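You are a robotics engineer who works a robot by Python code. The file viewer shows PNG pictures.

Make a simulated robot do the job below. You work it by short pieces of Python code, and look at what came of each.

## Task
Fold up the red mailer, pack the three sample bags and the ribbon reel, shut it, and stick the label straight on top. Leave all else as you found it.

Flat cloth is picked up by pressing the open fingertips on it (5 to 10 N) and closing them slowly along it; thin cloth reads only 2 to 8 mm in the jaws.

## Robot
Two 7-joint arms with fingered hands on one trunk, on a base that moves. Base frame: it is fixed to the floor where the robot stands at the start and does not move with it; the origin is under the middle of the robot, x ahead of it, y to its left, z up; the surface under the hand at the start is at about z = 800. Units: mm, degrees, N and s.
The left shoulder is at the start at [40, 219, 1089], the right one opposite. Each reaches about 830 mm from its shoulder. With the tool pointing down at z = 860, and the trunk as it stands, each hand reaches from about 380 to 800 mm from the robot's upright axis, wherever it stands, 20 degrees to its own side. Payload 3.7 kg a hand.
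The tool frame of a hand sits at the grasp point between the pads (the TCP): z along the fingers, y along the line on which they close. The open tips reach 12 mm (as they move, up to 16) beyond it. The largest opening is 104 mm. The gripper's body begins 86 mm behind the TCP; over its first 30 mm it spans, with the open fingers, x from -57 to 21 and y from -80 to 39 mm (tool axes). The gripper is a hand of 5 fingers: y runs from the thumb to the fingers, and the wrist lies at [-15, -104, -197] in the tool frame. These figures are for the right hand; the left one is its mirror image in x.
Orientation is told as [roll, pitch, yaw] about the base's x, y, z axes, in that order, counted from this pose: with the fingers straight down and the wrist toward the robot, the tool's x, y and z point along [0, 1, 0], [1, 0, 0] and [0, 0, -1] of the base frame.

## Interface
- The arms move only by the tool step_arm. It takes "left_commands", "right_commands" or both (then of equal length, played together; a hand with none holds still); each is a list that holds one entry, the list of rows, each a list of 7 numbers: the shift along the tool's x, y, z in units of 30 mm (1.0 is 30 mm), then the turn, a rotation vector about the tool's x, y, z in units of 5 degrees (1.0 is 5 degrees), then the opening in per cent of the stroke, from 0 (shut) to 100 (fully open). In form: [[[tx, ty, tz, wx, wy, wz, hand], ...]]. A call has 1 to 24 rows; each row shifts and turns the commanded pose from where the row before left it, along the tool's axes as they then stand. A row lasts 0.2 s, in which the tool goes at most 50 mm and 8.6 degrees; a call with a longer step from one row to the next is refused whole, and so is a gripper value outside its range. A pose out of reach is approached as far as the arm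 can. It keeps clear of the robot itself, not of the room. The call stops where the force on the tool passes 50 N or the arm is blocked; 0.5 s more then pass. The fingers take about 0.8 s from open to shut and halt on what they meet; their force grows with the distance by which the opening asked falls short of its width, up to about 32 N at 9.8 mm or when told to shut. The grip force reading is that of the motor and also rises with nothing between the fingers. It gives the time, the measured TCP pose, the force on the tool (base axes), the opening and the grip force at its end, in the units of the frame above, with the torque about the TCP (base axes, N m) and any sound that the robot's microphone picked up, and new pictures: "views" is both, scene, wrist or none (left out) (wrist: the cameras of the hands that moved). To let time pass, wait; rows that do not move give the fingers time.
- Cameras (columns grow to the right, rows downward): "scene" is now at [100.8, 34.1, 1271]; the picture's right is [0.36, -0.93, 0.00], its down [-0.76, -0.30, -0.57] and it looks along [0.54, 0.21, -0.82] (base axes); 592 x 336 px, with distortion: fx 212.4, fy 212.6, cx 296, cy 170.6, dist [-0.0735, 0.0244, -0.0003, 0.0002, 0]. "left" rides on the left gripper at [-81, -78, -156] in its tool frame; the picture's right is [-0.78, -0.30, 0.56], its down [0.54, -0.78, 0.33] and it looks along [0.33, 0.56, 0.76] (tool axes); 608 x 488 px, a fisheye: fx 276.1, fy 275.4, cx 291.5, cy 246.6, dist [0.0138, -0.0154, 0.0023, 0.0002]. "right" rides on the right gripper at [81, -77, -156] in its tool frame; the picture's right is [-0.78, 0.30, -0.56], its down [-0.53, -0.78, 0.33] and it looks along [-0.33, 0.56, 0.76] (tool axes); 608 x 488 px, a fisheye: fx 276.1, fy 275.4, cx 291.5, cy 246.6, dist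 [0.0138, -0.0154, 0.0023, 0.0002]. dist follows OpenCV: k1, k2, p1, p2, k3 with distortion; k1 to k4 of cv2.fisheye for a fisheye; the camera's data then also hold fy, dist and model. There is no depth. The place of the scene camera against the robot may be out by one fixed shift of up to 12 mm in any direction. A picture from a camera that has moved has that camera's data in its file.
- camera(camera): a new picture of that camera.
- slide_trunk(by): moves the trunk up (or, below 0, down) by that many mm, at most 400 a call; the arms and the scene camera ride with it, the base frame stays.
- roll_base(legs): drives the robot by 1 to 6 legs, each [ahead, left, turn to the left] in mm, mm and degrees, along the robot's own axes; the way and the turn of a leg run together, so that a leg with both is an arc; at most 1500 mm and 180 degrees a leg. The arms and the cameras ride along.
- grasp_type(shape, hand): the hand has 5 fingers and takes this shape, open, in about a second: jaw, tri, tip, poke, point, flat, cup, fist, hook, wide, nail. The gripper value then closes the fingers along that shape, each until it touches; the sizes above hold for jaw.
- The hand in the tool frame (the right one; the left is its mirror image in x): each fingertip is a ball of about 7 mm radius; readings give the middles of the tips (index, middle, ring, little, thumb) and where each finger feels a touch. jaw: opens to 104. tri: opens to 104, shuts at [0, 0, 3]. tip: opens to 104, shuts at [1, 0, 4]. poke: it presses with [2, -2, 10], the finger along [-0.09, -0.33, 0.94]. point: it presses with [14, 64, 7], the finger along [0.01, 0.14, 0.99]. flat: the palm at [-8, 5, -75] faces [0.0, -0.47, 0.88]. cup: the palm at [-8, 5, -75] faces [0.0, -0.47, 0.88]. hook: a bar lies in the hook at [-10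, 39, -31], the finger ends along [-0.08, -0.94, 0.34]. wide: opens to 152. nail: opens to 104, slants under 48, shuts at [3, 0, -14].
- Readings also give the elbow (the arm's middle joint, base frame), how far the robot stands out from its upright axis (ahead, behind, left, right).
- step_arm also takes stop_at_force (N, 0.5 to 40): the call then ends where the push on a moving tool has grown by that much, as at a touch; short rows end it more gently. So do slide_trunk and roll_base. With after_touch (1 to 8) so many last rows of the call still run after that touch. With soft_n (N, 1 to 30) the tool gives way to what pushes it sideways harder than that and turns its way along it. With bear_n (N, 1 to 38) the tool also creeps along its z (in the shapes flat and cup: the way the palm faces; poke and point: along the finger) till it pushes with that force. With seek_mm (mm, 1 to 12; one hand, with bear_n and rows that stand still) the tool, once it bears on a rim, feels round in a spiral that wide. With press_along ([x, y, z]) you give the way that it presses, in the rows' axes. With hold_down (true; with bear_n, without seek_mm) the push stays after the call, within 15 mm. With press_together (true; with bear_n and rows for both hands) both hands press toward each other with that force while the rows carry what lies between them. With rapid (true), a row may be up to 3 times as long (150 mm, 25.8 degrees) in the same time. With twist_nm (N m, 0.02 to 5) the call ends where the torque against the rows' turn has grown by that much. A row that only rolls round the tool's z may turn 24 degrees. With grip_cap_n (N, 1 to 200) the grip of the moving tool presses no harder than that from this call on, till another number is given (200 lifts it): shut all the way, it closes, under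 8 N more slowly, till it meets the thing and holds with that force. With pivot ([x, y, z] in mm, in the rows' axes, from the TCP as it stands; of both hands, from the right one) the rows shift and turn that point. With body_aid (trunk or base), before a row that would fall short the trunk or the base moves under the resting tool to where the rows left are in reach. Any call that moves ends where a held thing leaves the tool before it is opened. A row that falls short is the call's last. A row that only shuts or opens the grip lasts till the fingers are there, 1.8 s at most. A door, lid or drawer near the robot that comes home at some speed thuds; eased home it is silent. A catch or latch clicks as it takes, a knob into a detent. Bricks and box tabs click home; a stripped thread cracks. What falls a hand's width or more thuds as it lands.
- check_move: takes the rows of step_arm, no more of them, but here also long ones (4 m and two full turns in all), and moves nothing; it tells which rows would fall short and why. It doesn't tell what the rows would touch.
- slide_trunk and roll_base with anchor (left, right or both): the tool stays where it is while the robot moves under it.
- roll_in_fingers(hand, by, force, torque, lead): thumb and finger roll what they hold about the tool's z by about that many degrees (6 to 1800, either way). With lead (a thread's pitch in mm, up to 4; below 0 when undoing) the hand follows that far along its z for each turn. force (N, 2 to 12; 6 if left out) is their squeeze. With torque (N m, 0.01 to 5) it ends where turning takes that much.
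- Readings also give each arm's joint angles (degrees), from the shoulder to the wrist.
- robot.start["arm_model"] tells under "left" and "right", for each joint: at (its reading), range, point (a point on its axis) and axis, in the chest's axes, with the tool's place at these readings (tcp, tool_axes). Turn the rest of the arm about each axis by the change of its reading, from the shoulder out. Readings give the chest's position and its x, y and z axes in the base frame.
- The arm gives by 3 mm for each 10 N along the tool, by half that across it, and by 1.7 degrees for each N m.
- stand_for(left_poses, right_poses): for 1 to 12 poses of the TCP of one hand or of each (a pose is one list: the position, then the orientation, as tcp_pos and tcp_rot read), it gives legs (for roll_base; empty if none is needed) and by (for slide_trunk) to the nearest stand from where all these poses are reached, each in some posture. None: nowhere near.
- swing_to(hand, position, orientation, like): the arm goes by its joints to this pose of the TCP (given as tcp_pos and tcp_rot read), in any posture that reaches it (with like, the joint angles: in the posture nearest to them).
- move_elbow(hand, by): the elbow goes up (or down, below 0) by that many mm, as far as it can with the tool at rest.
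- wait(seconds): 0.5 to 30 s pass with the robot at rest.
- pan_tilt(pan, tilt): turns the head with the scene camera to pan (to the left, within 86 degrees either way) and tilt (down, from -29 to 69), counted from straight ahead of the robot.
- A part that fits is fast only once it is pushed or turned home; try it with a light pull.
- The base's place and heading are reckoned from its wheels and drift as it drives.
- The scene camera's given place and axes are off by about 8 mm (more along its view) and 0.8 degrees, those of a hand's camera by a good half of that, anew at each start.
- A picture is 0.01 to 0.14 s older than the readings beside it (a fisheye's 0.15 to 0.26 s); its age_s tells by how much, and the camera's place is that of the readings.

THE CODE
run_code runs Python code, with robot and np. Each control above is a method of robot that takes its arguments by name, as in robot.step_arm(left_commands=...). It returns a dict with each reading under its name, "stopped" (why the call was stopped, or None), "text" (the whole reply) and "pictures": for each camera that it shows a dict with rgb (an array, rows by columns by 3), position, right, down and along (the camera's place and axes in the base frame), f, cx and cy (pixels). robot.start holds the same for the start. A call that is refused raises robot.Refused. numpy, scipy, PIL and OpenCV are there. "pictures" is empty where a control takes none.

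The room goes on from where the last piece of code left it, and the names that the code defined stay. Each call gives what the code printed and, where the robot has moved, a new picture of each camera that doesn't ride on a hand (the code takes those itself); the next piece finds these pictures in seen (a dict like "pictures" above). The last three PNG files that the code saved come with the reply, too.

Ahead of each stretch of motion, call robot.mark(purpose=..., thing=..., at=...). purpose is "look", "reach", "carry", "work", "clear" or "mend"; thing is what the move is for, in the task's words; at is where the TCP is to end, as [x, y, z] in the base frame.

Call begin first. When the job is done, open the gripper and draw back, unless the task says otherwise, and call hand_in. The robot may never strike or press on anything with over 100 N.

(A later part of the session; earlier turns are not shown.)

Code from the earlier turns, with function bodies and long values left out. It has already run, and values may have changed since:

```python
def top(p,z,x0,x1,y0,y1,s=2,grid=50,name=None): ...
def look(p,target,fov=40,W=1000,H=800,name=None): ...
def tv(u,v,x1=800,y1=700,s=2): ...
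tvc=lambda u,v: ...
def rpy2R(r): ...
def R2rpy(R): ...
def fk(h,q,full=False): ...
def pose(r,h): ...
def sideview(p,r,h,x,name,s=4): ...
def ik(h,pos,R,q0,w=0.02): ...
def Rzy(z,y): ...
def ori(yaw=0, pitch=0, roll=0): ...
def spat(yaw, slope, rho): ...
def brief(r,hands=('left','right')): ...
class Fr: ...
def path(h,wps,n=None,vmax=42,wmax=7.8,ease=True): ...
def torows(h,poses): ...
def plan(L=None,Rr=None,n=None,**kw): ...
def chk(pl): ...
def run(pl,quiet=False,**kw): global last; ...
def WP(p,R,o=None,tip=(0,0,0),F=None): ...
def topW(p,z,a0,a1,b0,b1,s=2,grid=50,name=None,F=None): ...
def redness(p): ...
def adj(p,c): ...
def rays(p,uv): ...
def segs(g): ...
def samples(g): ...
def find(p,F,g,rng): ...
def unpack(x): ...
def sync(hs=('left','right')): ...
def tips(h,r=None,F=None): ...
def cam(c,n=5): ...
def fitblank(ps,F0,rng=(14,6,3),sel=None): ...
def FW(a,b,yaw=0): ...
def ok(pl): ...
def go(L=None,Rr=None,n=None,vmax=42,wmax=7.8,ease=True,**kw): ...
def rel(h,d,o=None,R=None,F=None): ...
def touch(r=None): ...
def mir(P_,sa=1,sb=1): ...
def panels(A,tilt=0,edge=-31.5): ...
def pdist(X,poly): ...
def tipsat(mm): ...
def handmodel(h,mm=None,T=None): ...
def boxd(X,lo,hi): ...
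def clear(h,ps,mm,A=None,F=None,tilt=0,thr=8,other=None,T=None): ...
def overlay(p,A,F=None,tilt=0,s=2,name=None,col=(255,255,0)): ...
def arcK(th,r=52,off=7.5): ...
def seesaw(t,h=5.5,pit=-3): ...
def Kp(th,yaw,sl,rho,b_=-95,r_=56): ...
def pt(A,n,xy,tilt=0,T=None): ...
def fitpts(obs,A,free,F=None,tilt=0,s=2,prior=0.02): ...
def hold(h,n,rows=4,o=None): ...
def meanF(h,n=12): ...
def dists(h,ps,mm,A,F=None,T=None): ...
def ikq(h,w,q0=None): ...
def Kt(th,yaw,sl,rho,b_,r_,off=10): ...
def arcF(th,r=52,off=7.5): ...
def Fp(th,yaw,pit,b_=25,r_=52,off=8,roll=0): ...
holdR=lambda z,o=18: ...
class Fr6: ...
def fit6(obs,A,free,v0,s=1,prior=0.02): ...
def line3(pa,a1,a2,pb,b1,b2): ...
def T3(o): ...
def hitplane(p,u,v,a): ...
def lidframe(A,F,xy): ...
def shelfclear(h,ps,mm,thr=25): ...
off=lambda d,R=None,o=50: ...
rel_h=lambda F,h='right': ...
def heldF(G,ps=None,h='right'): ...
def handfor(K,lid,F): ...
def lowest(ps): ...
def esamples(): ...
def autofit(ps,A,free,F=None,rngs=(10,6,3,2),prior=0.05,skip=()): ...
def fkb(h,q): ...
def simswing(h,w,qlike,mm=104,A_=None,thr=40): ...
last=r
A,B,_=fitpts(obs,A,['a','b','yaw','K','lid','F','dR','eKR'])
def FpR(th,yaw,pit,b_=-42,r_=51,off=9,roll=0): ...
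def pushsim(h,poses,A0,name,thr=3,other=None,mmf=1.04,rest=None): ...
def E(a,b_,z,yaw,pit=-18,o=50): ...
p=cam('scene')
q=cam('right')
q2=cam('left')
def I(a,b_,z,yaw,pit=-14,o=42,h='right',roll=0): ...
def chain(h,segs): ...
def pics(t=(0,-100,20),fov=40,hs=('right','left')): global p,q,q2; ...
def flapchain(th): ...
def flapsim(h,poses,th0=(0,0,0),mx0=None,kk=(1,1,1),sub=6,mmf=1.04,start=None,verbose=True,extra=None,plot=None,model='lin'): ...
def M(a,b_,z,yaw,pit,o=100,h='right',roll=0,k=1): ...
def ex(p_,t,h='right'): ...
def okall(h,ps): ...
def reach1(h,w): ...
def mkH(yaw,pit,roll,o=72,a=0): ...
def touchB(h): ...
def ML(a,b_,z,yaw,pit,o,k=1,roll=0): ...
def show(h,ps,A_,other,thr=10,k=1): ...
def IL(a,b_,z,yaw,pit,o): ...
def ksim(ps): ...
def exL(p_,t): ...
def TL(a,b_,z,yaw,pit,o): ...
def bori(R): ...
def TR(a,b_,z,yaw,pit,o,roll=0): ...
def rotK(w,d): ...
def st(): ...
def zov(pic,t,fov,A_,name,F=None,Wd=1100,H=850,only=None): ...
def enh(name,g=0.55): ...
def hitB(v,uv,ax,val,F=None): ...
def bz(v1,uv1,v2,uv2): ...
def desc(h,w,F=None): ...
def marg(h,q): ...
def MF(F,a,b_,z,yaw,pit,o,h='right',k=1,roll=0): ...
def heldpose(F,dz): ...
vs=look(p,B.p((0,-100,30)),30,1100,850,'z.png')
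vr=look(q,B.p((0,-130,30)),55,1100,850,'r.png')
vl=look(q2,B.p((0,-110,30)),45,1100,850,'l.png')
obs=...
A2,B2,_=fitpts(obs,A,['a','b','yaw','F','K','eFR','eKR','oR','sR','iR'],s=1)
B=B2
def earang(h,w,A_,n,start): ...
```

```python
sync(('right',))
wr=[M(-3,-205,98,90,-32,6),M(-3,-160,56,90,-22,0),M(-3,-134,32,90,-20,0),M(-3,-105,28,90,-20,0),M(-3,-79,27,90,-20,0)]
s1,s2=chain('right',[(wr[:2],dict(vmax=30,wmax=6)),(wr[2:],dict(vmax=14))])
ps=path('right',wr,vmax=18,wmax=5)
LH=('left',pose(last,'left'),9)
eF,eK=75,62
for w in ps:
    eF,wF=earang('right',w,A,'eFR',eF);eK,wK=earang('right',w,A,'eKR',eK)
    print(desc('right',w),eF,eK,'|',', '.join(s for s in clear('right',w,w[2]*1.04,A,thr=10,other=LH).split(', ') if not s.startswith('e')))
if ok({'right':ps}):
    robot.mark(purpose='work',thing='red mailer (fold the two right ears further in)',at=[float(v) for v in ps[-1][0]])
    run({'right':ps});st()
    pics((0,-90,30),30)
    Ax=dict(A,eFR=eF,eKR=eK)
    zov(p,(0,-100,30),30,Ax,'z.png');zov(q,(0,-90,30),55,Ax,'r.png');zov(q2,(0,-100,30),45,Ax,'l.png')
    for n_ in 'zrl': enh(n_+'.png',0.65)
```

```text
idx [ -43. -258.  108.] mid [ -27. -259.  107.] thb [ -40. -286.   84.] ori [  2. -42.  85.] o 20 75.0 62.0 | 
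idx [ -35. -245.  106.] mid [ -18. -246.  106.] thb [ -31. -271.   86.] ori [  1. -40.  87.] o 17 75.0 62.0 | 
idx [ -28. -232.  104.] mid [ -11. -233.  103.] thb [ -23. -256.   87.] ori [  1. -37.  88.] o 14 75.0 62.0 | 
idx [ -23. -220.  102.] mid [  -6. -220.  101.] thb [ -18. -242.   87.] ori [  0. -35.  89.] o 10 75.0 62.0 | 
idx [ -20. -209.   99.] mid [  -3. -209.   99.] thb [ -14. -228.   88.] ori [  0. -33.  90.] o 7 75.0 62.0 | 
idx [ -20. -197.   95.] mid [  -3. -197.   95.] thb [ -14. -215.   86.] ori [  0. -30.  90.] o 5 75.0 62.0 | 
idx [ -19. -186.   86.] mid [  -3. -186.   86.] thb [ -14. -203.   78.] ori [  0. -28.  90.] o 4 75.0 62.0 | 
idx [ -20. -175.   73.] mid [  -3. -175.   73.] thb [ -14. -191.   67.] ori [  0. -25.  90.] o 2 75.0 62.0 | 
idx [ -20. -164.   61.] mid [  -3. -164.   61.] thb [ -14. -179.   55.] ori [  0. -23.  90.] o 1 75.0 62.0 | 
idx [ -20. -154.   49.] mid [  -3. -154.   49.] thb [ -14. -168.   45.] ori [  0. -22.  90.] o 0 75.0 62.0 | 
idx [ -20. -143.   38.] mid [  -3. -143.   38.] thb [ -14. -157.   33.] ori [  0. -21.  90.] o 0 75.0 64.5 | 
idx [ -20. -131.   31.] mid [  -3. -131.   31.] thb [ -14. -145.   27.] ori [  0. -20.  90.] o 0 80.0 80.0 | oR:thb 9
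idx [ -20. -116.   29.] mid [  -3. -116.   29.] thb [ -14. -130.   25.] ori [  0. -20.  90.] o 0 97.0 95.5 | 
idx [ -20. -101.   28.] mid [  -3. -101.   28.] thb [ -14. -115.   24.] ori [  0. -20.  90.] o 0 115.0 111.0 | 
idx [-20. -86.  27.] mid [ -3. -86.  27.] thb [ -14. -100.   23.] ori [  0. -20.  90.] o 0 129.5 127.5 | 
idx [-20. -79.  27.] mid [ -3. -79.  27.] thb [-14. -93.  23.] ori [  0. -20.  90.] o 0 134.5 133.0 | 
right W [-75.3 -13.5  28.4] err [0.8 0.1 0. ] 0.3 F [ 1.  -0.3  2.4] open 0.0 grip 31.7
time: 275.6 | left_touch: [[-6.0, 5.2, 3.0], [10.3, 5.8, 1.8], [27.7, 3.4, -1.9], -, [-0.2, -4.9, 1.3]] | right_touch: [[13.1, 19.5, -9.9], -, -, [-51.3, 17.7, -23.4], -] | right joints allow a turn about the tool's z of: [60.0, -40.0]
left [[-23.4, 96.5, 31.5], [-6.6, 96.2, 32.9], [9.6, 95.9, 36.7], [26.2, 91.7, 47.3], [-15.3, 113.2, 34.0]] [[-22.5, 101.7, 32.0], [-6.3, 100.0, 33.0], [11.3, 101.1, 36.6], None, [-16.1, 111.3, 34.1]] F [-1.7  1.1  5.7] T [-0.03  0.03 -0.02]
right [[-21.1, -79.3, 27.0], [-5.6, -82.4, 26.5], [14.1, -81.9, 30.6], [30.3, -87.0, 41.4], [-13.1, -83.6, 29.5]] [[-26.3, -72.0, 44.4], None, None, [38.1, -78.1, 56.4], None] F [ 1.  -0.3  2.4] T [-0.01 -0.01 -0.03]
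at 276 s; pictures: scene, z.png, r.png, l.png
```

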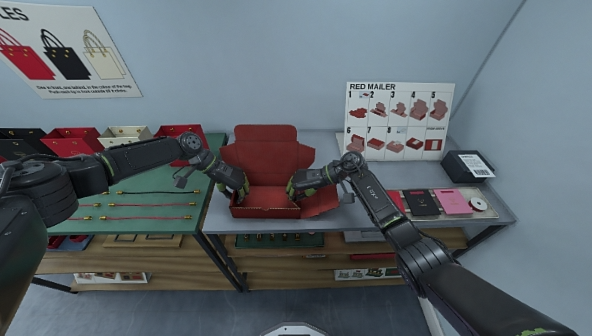

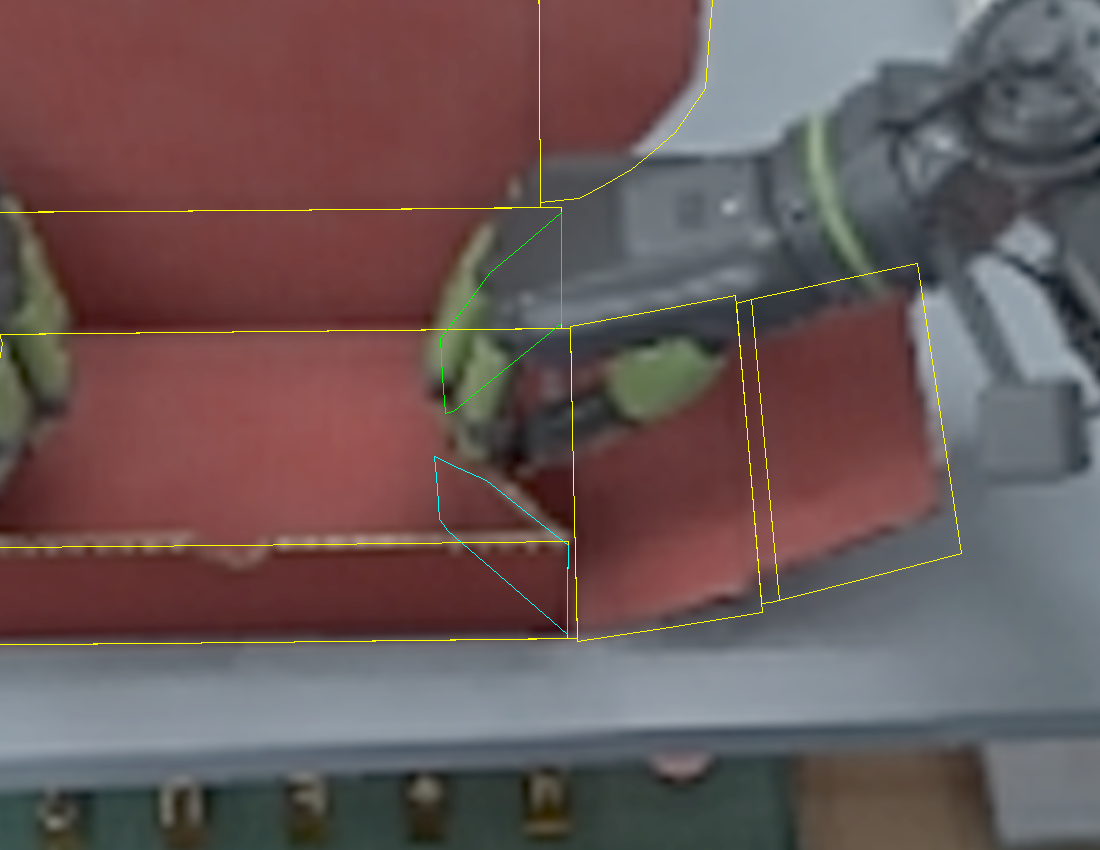

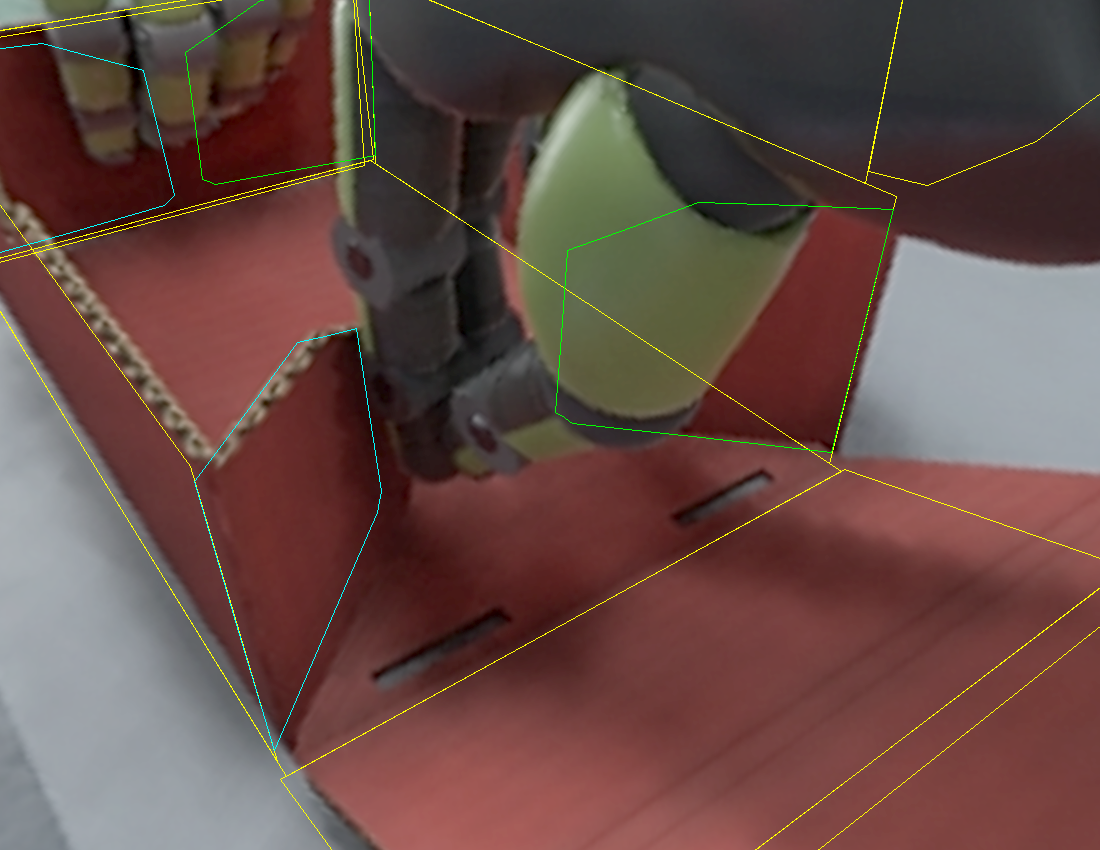

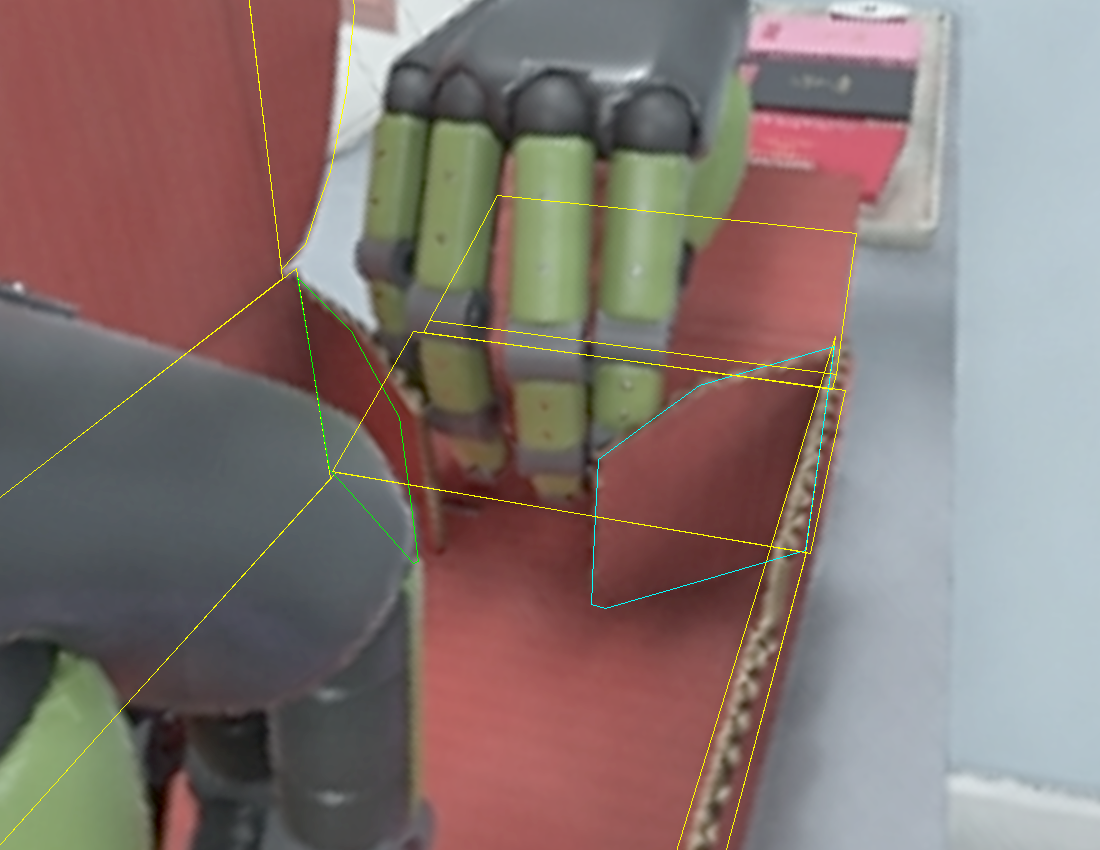

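```python
vs=look(p,B.p((0,-100,30)),30,1100,850);vl=look(q2,B.p((0,-100,30)),45,1100,850)
obs=[(vs,'iR',(-61,-239),940,512),(vs,'oR',(-67.5,-171.5),742,588),(vl,'iR',(-61,-239),860,177)]
A2,_,_=fitpts(obs,A,['oR','iR'],s=1)
A.update(oR=A2['oR'],iR=A2['iR'],eFR=78,eKR=78)
wr1=[M(1,-77,27,90,-20,2)]
wr2=[M(-1,-105,29,90,-20,3),M(-3,-130,40,90,-20,3),M(-3,-165,80,90,-26,8),M(-3,-212,125,90,-38,22),M(-3,-262,108,90,-50,40)]
s1,s2=chain('right',[(wr1,dict(n=2)),(wr2,dict(vmax=24,wmax=6))]);ps=s1+s2
for w in ps: print(desc('right',w),'|',', '.join(s for s in clear('right',w,w[2]*1.04,A,thr=12,other=LH).split(', ') if not s.startswith('e')))
print(ok({'right':ps}))
```

```text
{'oR': 32.8, 'iR': -9.8} res [3.8 1.8 1.8]
idx [-18. -78.  27.] mid [ -1. -78.  27.] thb [-12. -93.  22.] ori [  0. -20.  90.] o 1 | 
idx [-16. -77.  27.] mid [  1. -77.  27.] thb [-10. -93.  22.] ori [  0. -20.  90.] o 2 | 
idx [-17. -86.  27.] mid [  0. -86.  27.] thb [ -11. -103.   22.] ori [  0. -20.  90.] o 2 | 
idx [ -18. -105.   29.] mid [  -1. -105.   29.] thb [ -12. -122.   24.] ori [  0. -20.  90.] o 3 | oR:thb 5, sR:thb 10, iR:thb 10
idx [ -19. -123.   36.] mid [  -3. -123.   36.] thb [ -14. -141.   31.] ori [  0. -20.  90.] o 3 | oR:thb 1, sR:thb 3, iR:thb 4
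idx [ -20. -139.   48.] mid [  -3. -139.   48.] thb [ -14. -157.   42.] ori [  0. -21.  90.] o 4 | oR:thb 2, sR:thb 2, iR:thb 2
idx [ -20. -151.   63.] mid [  -3. -151.   63.] thb [ -14. -171.   56.] ori [ -0. -24.  90.] o 6 | sR:thb 12, iR:thb 7
idx [ -20. -164.   79.] mid [  -3. -164.   79.] thb [ -14. -185.   70.] ori [  0. -26.  90.] o 8 | 
idx [ -20. -177.   95.] mid [  -3. -177.   95.] thb [ -14. -201.   82.] ori [  0. -29.  90.] o 12 | 
idx [ -20. -191.  112.] mid [  -3. -191.  112.] thb [ -14. -218.   95.] ori [  0. -33.  90.] o 16 | 
idx [ -20. -206.  124.] mid [  -3. -206.  123.] thb [ -14. -236.  103.] ori [ -0. -37.  90.] o 20 | 
idx [ -20. -222.  127.] mid [  -3. -221.  126.] thb [ -14. -253.  100.] ori [  0. -40.  90.] o 26 | 
idx [ -20. -238.  124.] mid [  -3. -237.  123.] thb [ -14. -272.   91.] ori [  0. -44.  90.] o 32 | 
idx [ -20. -255.  115.] mid [  -3. -254.  114.] thb [ -14. -290.   75.] ori [ -0. -48.  90.] o 37 | 
idx [ -20. -262.  109.] mid [  -3. -262.  108.] thb [ -14. -299.   66.] ori [  0. -50.  90.] o 40 | 
True
at 276 s; pictures: scene
```

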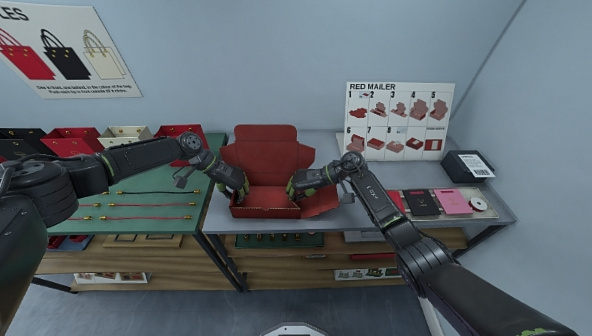

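```python
wr2=[M(-1,-103,32,90,-20,3),M(-3,-128,47,90,-20,3),M(-3,-162,84,90,-26,8),M(-3,-208,122,90,-38,22),M(-3,-246,100,90,-50,40)]
s1,s2=chain('right',[(wr1,dict(n=2)),(wr2,dict(vmax=24,wmax=6))]);ps=s1+s2
print([', '.join(s for s in clear('right',w,w[2]*1.04,A,thr=8,other=LH).split(', ') if not s.startswith('e')) for w in ps])
if ok({'right':ps}):
    robot.mark(purpose='reach',thing='red mailer (right side flap, from its free end)',at=[float(v) for v in ps[-1][0]])
    run({'right':ps});st()
    pics((0,-90,30),30)
    vs=zov(p,(0,-100,30),30,A,'z.png');vr=zov(q,(0,-130,30),55,A,'r.png');vl=zov(q2,(0,-110,30),45,A,'l.png')
    for n_ in 'zrl': enh(n_+'.png',0.65)
```

```text
['', '', '', '', 'oR:thb 7', '', '', '', '', '', '', '', '', '', '']
right W [ -83.3 -192.3   81.4] err [-0.   1.1 -0.5] 0.3 F [ 0.4  0.5 -0.1] open 40.1 grip 0.1
time: 279.7 | left_touch: [[-6.1, 6.0, 3.2], [10.5, 5.4, 1.8], [27.7, 3.0, -2.2], -, [0.1, -4.1, -0.2]] | right joints allow a turn about the tool's z of: [70.0, -10.0]
left [[-23.2, 96.3, 31.5], [-6.4, 96.0, 32.9], [9.8, 95.7, 36.7], [26.4, 91.6, 47.3], [-15.2, 113.0, 34.0]] [[-22.5, 100.7, 31.8], [-5.8, 100.2, 33.0], [11.5, 101.3, 37.0], None, [-15.6, 110.2, 35.6]] F [-1.3  1.5  5.6] T [-0.05  0.02  0.01]
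right [[-19.7, -244.8, 100.3], [-2.6, -244.8, 100.0], [13.3, -247.6, 102.6], [27.7, -254.8, 112.4], [-14.5, -281.7, 57.0]] [] F [ 0.3  0.5 -0.1] T [ 0.    0.   -0.06]
at 280 s; pictures: scene, z.png, r.png, l.png
```

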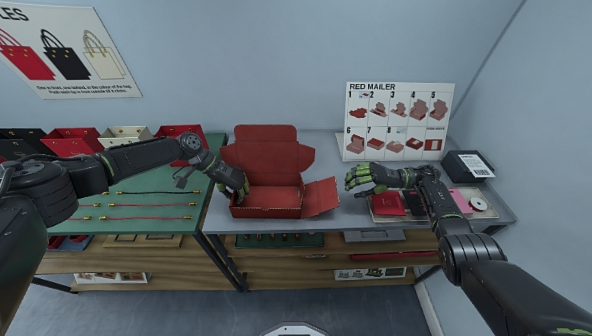

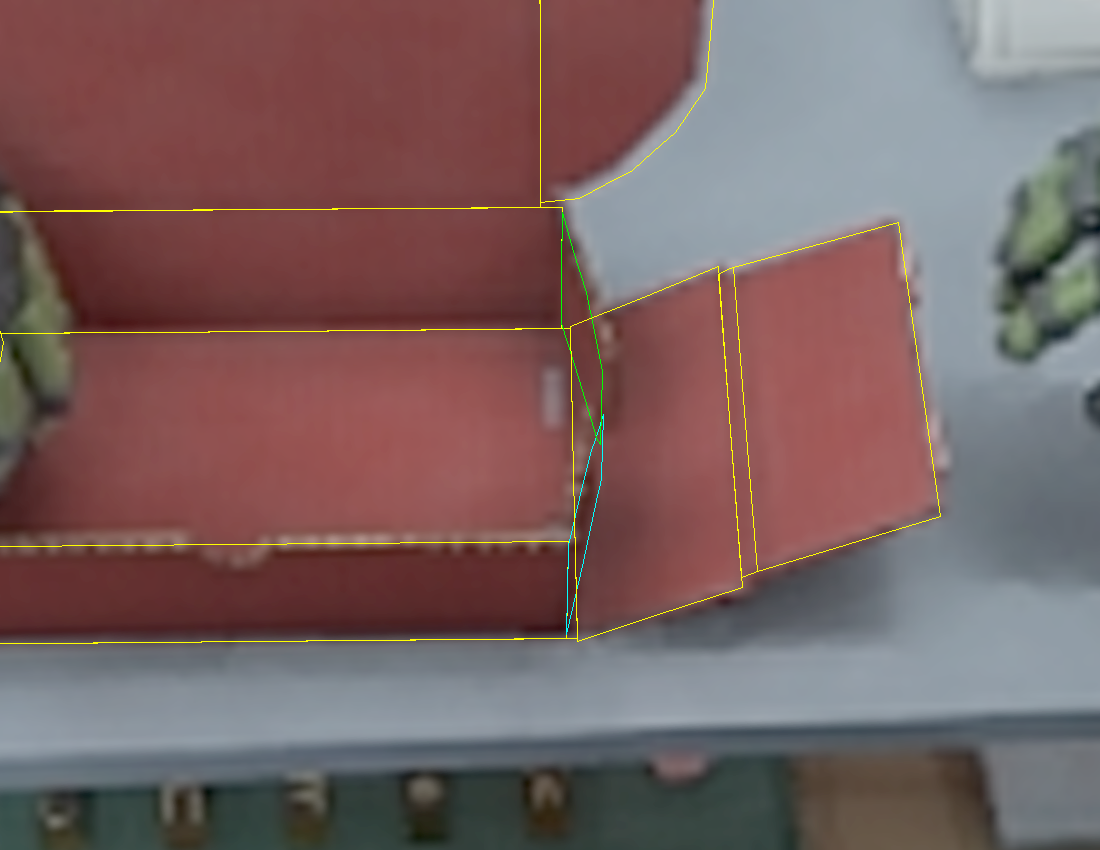

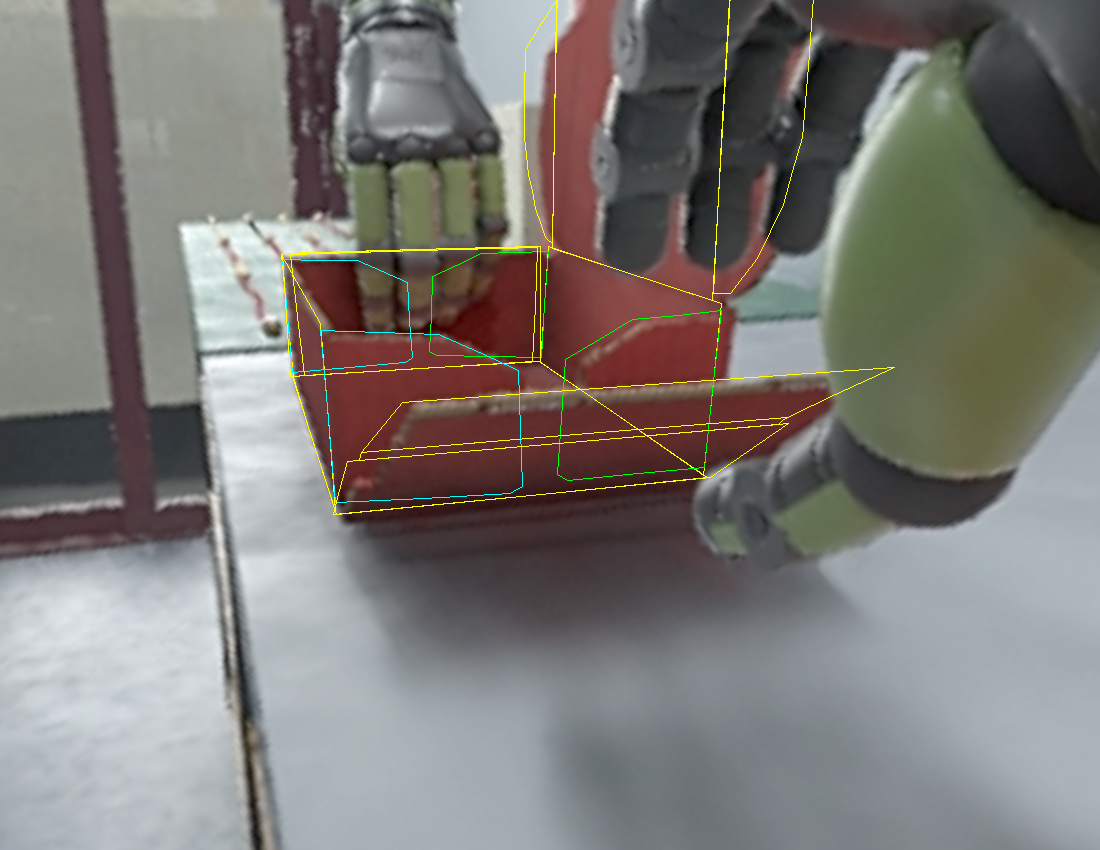

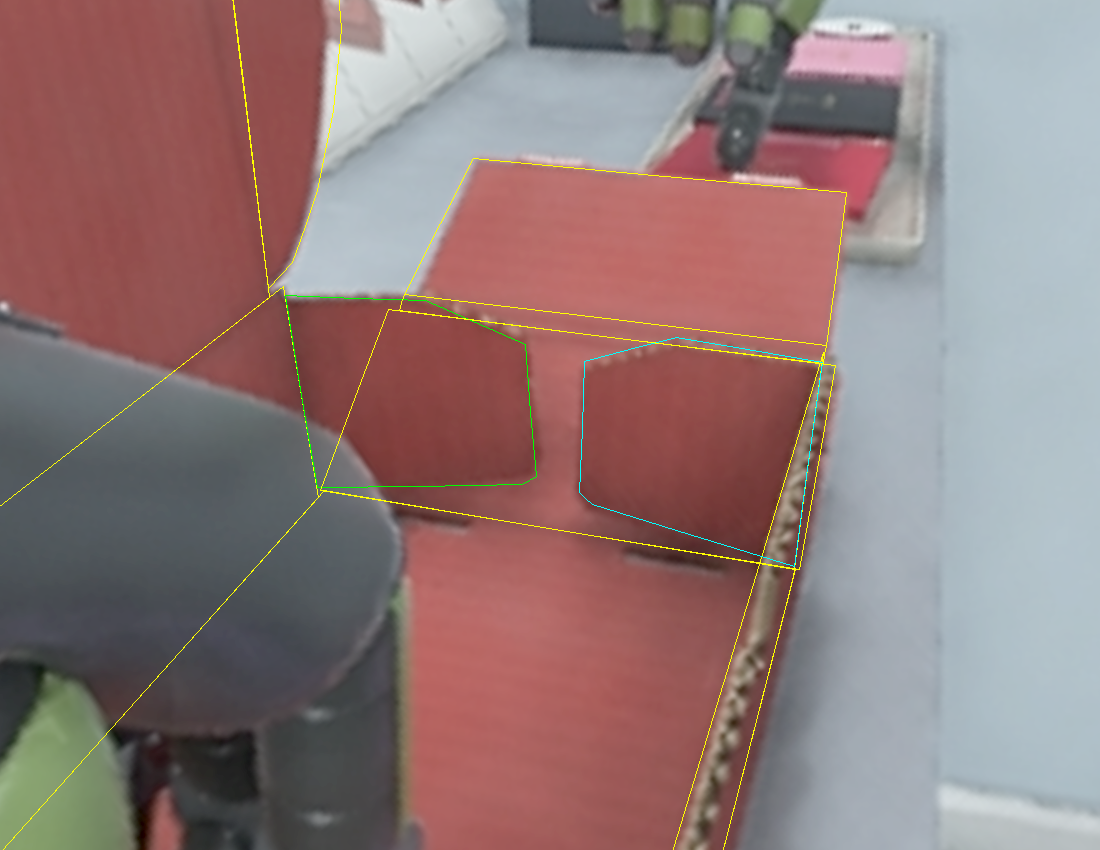

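```python
A.update(oR=27,sR=2,iR=2,eFR=81,eKR=73)
sync(('right',))
def MR(b_,z,pit,o,a=-3): return M(a,-b_,z,90,pit,o)
wa=[MR(243,66,-47,38),MR(236,49,-47,38)]
wb=[MR(222,49,-47,38),MR(204,65,-48,38),MR(178,82,-51,38),MR(150,91,-51,40),MR(122,93,-48,41),MR(98,89,-44,41),MR(80,79,-35,36),MR(72,68,-25,32)]
s1,s2=chain('right',[(wa,dict(vmax=22)),(wb,dict(vmax=14,wmax=5))]);ps=s1+s2;print(len(s1),len(s2))
res=flapsim('right',ps,th0=(27,2,2),mx0=(85,2,2),extra=ex,plot='sim.png')
```

```text
5 18
o25 s0 i0 tip(229,55) pen0.0 [] | 
o25 s0 i0 tip(229,55) pen0.0 [] | 
o25 s0 i0 tip(229,55) pen0.0 [] | 
o25 s0 i0 tip(229,55) pen0.0 [] | 
o25 s0 i0 tip(228,57) pen0.0 [] | table:thb 6, tray:thbP 7
o28 s2 i2 tip(224,65) pen0.0 [] | table:thb 6
o32 s4 i4 tip(216,77) pen0.0 [] | table:thb 6
o36 s6 i5 tip(208,87) pen0.0 [] | 
o39 s8 i7 tip(199,95) pen0.0 ['mid/i'] | 
o42 s10 i9 tip(190,102) pen0.0 ['mid/i'] | 
o46 s11 i10 tip(180,109) pen0.0 ['mid/i'] | 
o50 s13 i12 tip(168,115) pen0.0 ['mid/i'] | 
o56 s14 i12 tip(156,120) pen0.1 ['mid/i'] | 
o62 s15 i12 tip(139,125) pen0.1 ['mid/i'] | 
o69 s17 i14 tip(121,127) pen0.1 ['mid/i'] | 
o76 s19 i16 tip(102,126) pen0.1 ['mid/i'] | 
o83 s21 i17 tip(81,122) pen0.2 ['mid/i'] | 
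o92 s21 i16 tip(64,118) pen0.2 ['mid/i'] | 
o100 s20 i15 tip(49,111) pen0.2 ['mid/i'] | 
o100 s31 i23 tip(35,93) pen1.4 ['idx/i', 'mid/i'] | eFR:thb 2
o103 s37 i29 tip(27,77) pen1.1 ['idx/i', 'mid/i'] | eFR:thb -2
o98 s49 i40 tip(31,57) pen0.4 ['mid/i'] | eFR:thb -5
o91 s53 i46 tip(39,54) pen0.3 ['mid/i', 'thb/o'] | eFR:thb -6
at 280 s; pictures: sim.png
```

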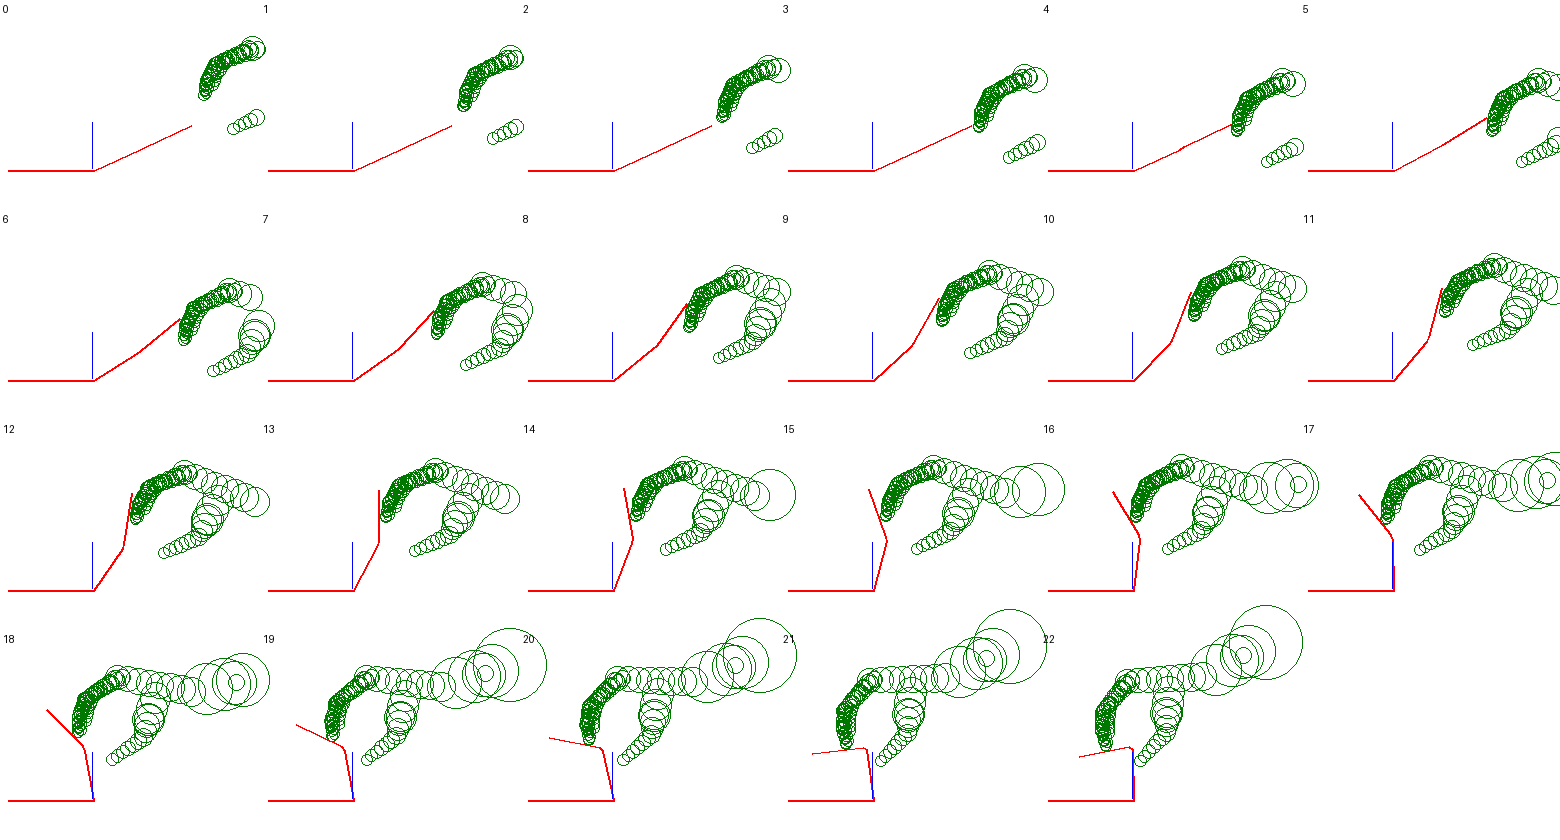

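```python
wa=[MR(244,66,-48,36),MR(239,47,-47.5,35)]
wb=[MR(223,48,-47.5,36),MR(205,65,-49,38),MR(180,85,-52,39)]
s1,s2=chain('right',[(wa,dict(vmax=22)),(wb,dict(vmax=13,wmax=5))]);ps=s1+s2;print(len(s1),len(s2))
for w in ps: print(desc('right',w),'|',clear('right',w,w[2]*1.04,None,thr=14))
if ok({'right':ps}):
    robot.mark(purpose='work',thing='red mailer (lift the right side flap)',at=[float(v) for v in ps[-1][0]])
    run({'right':ps});st()
    pics((0,-90,30),30)
    Ax=dict(A,oR=50,sR=12,iR=12,eFR=85,eKR=81)
    vs=zov(p,(0,-100,30),30,Ax,'z.png');vr=zov(q,(0,-130,50),70,Ax,'r.png');vl=zov(q2,(0,-110,50),45,Ax,'l.png')
    for n_ in 'zrl': enh(n_+'.png',0.65)
```

```text
5 9
idx [ -20. -245.   94.] mid [  -3. -245.   93.] thb [ -14. -282.   52.] ori [  0. -50.  90.] o 39 | 
idx [ -20. -245.   80.] mid [  -3. -245.   79.] thb [ -14. -281.   40.] ori [  0. -49.  90.] o 38 | 
idx [ -20. -244.   66.] mid [  -3. -244.   66.] thb [ -14. -280.   28.] ori [  0. -48.  90.] o 36 | tray:thbP 14
idx [ -20. -241.   54.] mid [  -3. -241.   53.] thb [ -14. -276.   16.] ori [  0. -48.  90.] o 35 | table:thb 11, tray:thbP 8
idx [ -20. -239.   48.] mid [  -3. -239.   47.] thb [ -14. -274.   10.] ori [  0. -48.  90.] o 35 | table:thb 6, tray:thbP 5
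idx [ -20. -235.   48.] mid [  -3. -235.   47.] thb [ -14. -270.   10.] ori [  0. -48.  90.] o 35 | table:thb 6, tray:then 9
idx [ -20. -226.   49.] mid [  -3. -225.   48.] thb [ -14. -261.   10.] ori [  0. -48.  90.] o 36 | table:thb 6, tray:then 14
idx [ -20. -218.   51.] mid [  -3. -218.   51.] thb [ -14. -254.   13.] ori [  0. -48.  90.] o 37 | table:thb 8
idx [ -20. -212.   59.] mid [  -3. -211.   58.] thb [ -14. -247.   19.] ori [  0. -48.  90.] o 37 | 
idx [ -20. -205.   66.] mid [  -3. -205.   65.] thb [ -14. -241.   26.] ori [ -0. -49.  90.] o 38 | 
idx [ -20. -198.   72.] mid [  -3. -198.   71.] thb [ -14. -233.   31.] ori [ -0. -50.  90.] o 38 | 
idx [ -20. -191.   78.] mid [  -3. -191.   77.] thb [ -14. -226.   36.] ori [ -0. -51.  90.] o 39 | 
idx [ -20. -184.   83.] mid [  -3. -183.   83.] thb [ -14. -218.   40.] ori [  0. -52.  90.] o 39 | 
idx [ -20. -181.   86.] mid [  -3. -180.   85.] thb [ -14. -215.   42.] ori [  0. -52.  90.] o 39 | 
right W [ -80.3 -128.7   66.5] err [ 0.3 -2.2 -0.1] 0.2 F [ 0.5 -0.7 -0.5] open 39.5 grip 0.0
time: 283.0 | left_touch: [[-6.1, 5.9, 3.0], [9.8, 5.9, 1.7], [26.9, 2.8, -1.0], -, [0.8, -4.0, 2.1]] | right_touch: [-, [-10.9, 48.4, -3.4], -, -, -] | right joints allow a turn about the tool's z of: [70.0, -10.0]
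left [[-22.2, 98.7, 32.6], [-5.5, 96.6, 32.1], [12.7, 96.2, 36.0], [27.4, 92.2, 46.6], [-14.3, 116.1, 32.8]] [[-21.5, 101.4, 31.2], [-5.6, 100.4, 32.3], [11.6, 102.3, 35.0], None, [-14.0, 110.8, 32.5]] F [-0.9  1.3  6.3] T [-0.02  0.02  0.01]
right [[-19.6, -182.2, 84.7], [-2.8, -181.7, 84.9], [13.6, -185.2, 87.4], [29.0, -193.8, 96.0], [-13.6, -217.0, 42.1]] [None, [-2.6, -175.1, 106.8], None, None, None] F [ 0.6 -0.6 -0.5] T [0.03 0.02 0.01]
at 283 s; pictures: scene, z.png, r.png, l.png
```

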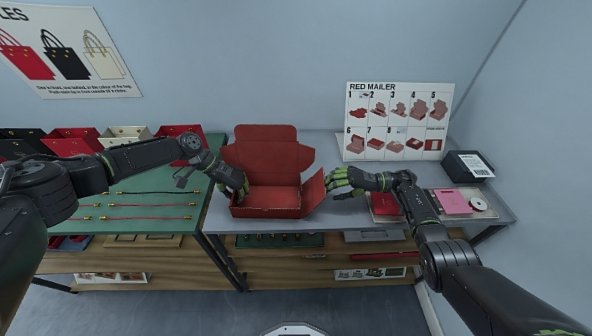

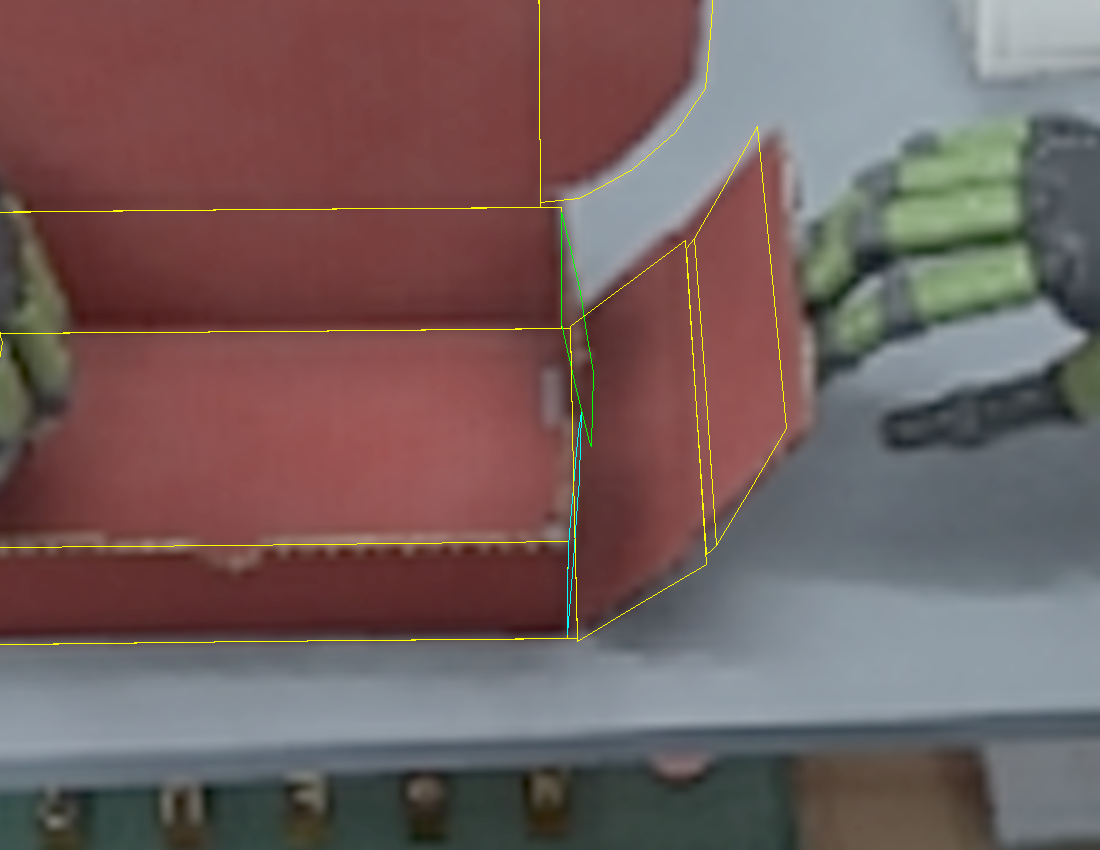

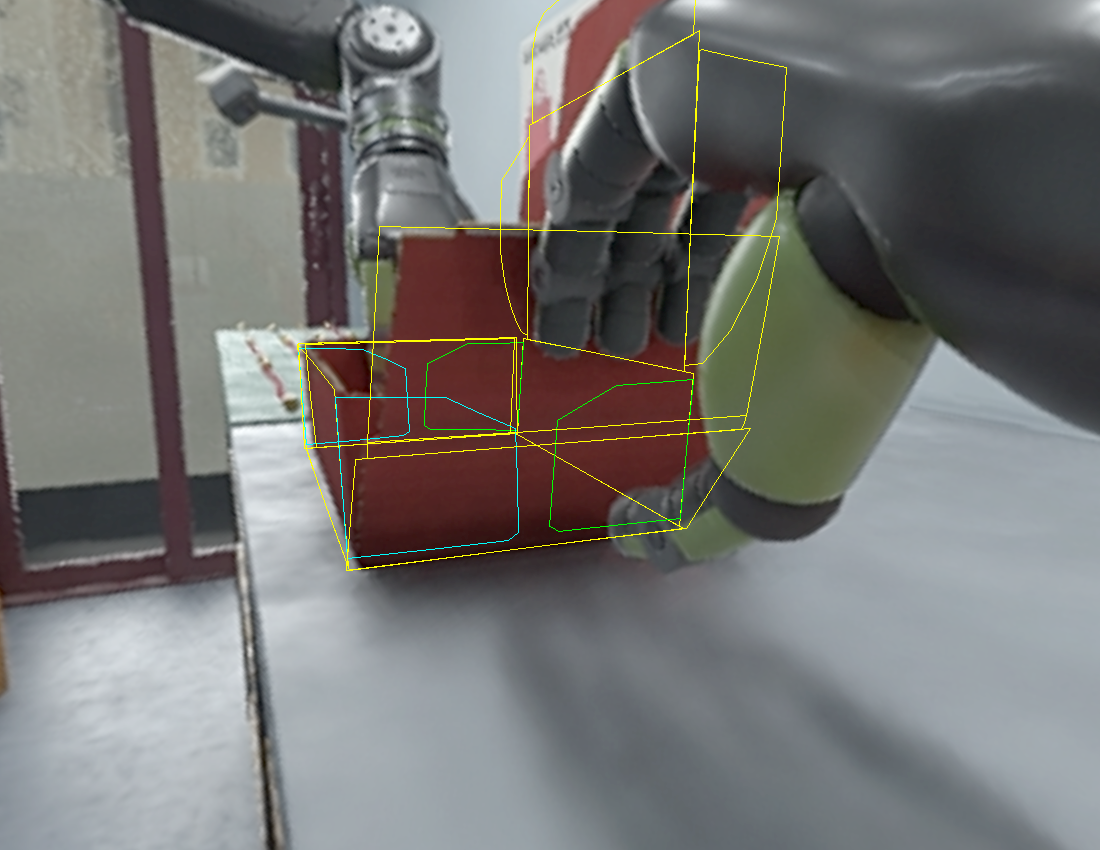

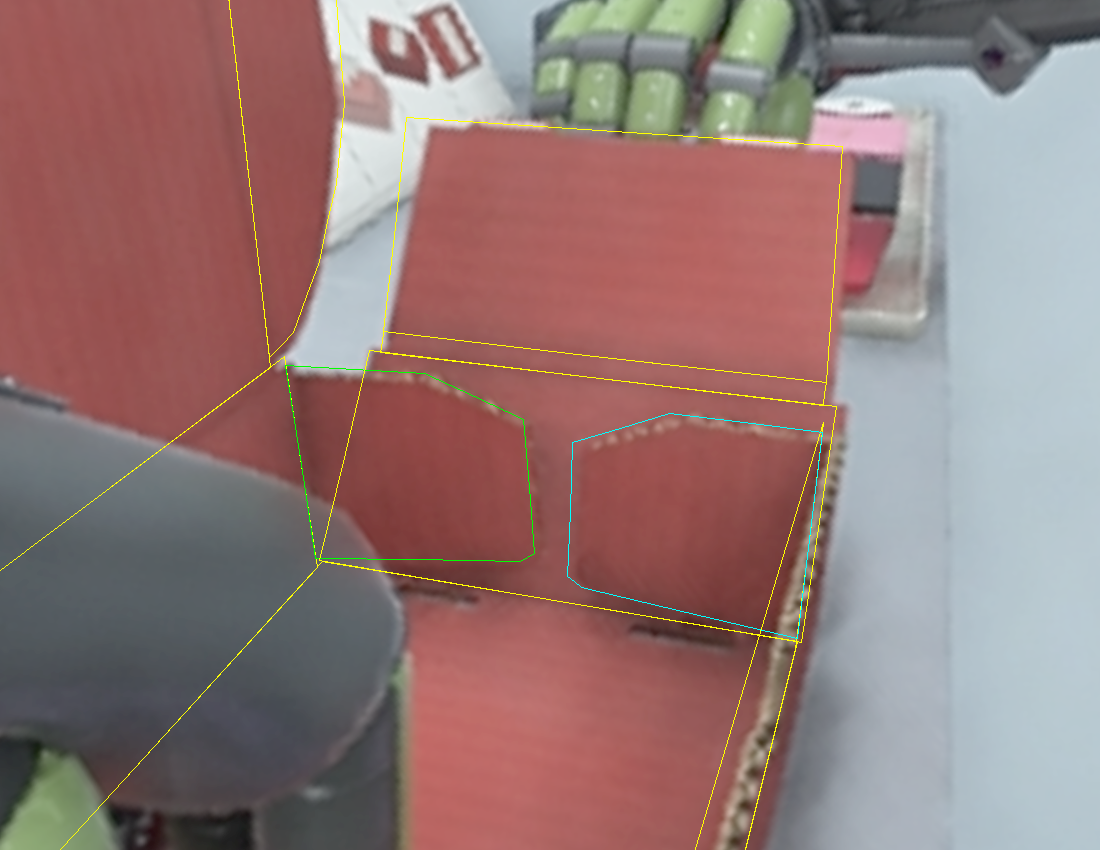

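```python
wb=[MR(152,98,-52,40),MR(120,103,-49,41),MR(88,99,-44,41),MR(75,86,-37,36),MR(70,68,-26,32.5)]
ps=path('right',wb,vmax=12,wmax=4);print(len(ps))
Ax=dict(A,oR=90,sR=50,iR=50,eFR=90,eKR=90)
for w in ps[::2]+ps[-1:]: print(desc('right',w),'|',', '.join(s for s in clear('right',w,w[2]*1.04,Ax,thr=12,other=LH).split(', ') if s[:1] not in 'eis'))
if ok({'right':ps}):
    robot.mark(purpose='work',thing='red mailer (fold the right side wall up and over the ears)',at=[float(v) for v in ps[-1][0]])
    run({'right':ps});st()
    pics((0,-90,30),30)
    vs=zov(p,(0,-100,30),30,Ax,'z.png');vr=zov(q,(-20,-100,50),60,Ax,'r.png');vl=zov(q2,(0,-90,40),45,Ax,'l.png')
    for n_ in 'zrl': enh(n_+'.png',0.65)
```

```text
16
idx [ -20. -177.   88.] mid [  -3. -176.   87.] thb [ -14. -211.   45.] ori [  0. -52.  90.] o 39 | 
idx [ -20. -159.   97.] mid [  -3. -158.   96.] thb [ -14. -193.   53.] ori [  0. -52.  90.] o 40 | 
idx [ -20. -139.  102.] mid [  -3. -139.  101.] thb [ -14. -175.   58.] ori [  0. -51.  90.] o 40 | 
idx [ -20. -119.  104.] mid [  -3. -118.  103.] thb [ -14. -157.   61.] ori [  0. -49.  90.] o 41 | 
idx [-20. -97. 101.] mid [ -3. -97. 101.] thb [ -14. -138.   61.] ori [  0. -46.  90.] o 41 | 
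idx [-20. -80.  94.] mid [ -3. -80.  93.] thb [ -14. -122.   59.] ori [ -0. -41.  90.] o 39 | oR:thb 6
idx [-20. -73.  82.] mid [ -3. -73.  81.] thb [ -14. -116.   54.] ori [  0. -34.  90.] o 35 | oR:thb -1
idx [-20. -70.  71.] mid [ -3. -70.  70.] thb [ -14. -114.   49.] ori [  0. -27.  90.] o 33 | oR:thb -3
idx [-20. -70.  69.] mid [ -3. -70.  68.] thb [ -14. -114.   48.] ori [  0. -26.  90.] o 32 | oR:thb -2
right W [-75.6 -20.2  64.6] err [ 0.6 -0.6  2.8] 0.4 F [ 1.2 -1.8  2.9] open 34.4 grip 0.1
time: 286.5 | left_touch: [[-5.9, 5.9, 2.6], [10.3, 5.4, 3.4], [27.1, 4.4, -0.4], -, [0.0, -3.9, 2.4]] | right_touch: [-, [-8.9, 22.8, 10.8], -, -, [0.5, -19.6, 6.1]] | right joints allow a turn about the tool's z of: [60.0, -60.0]
left [[-21.0, 97.5, 30.4], [-5.6, 96.6, 32.2], [12.9, 96.4, 36.2], [27.5, 92.4, 46.8], [-14.1, 116.2, 32.8]] [[-21.1, 101.4, 31.7], [-4.9, 101.0, 30.8], [12.0, 100.8, 34.6], None, [-14.6, 110.8, 32.3]] F [-0.5  0.7  4.9] T [-0.01  0.02  0.07]
right [[-19.1, -70.3, 71.0], [-1.9, -70.6, 71.3], [14.0, -70.6, 75.3], [28.3, -74.9, 87.8], [-12.7, -115.3, 50.6]] [None, [-4.3, -68.4, 64.9], None, None, [-13.7, -108.5, 50.5]] F [ 1.3 -1.8  2.9] T [ 0.05 -0.02  0.03]
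at 287 s; pictures: scene, z.png, r.png, l.png
```

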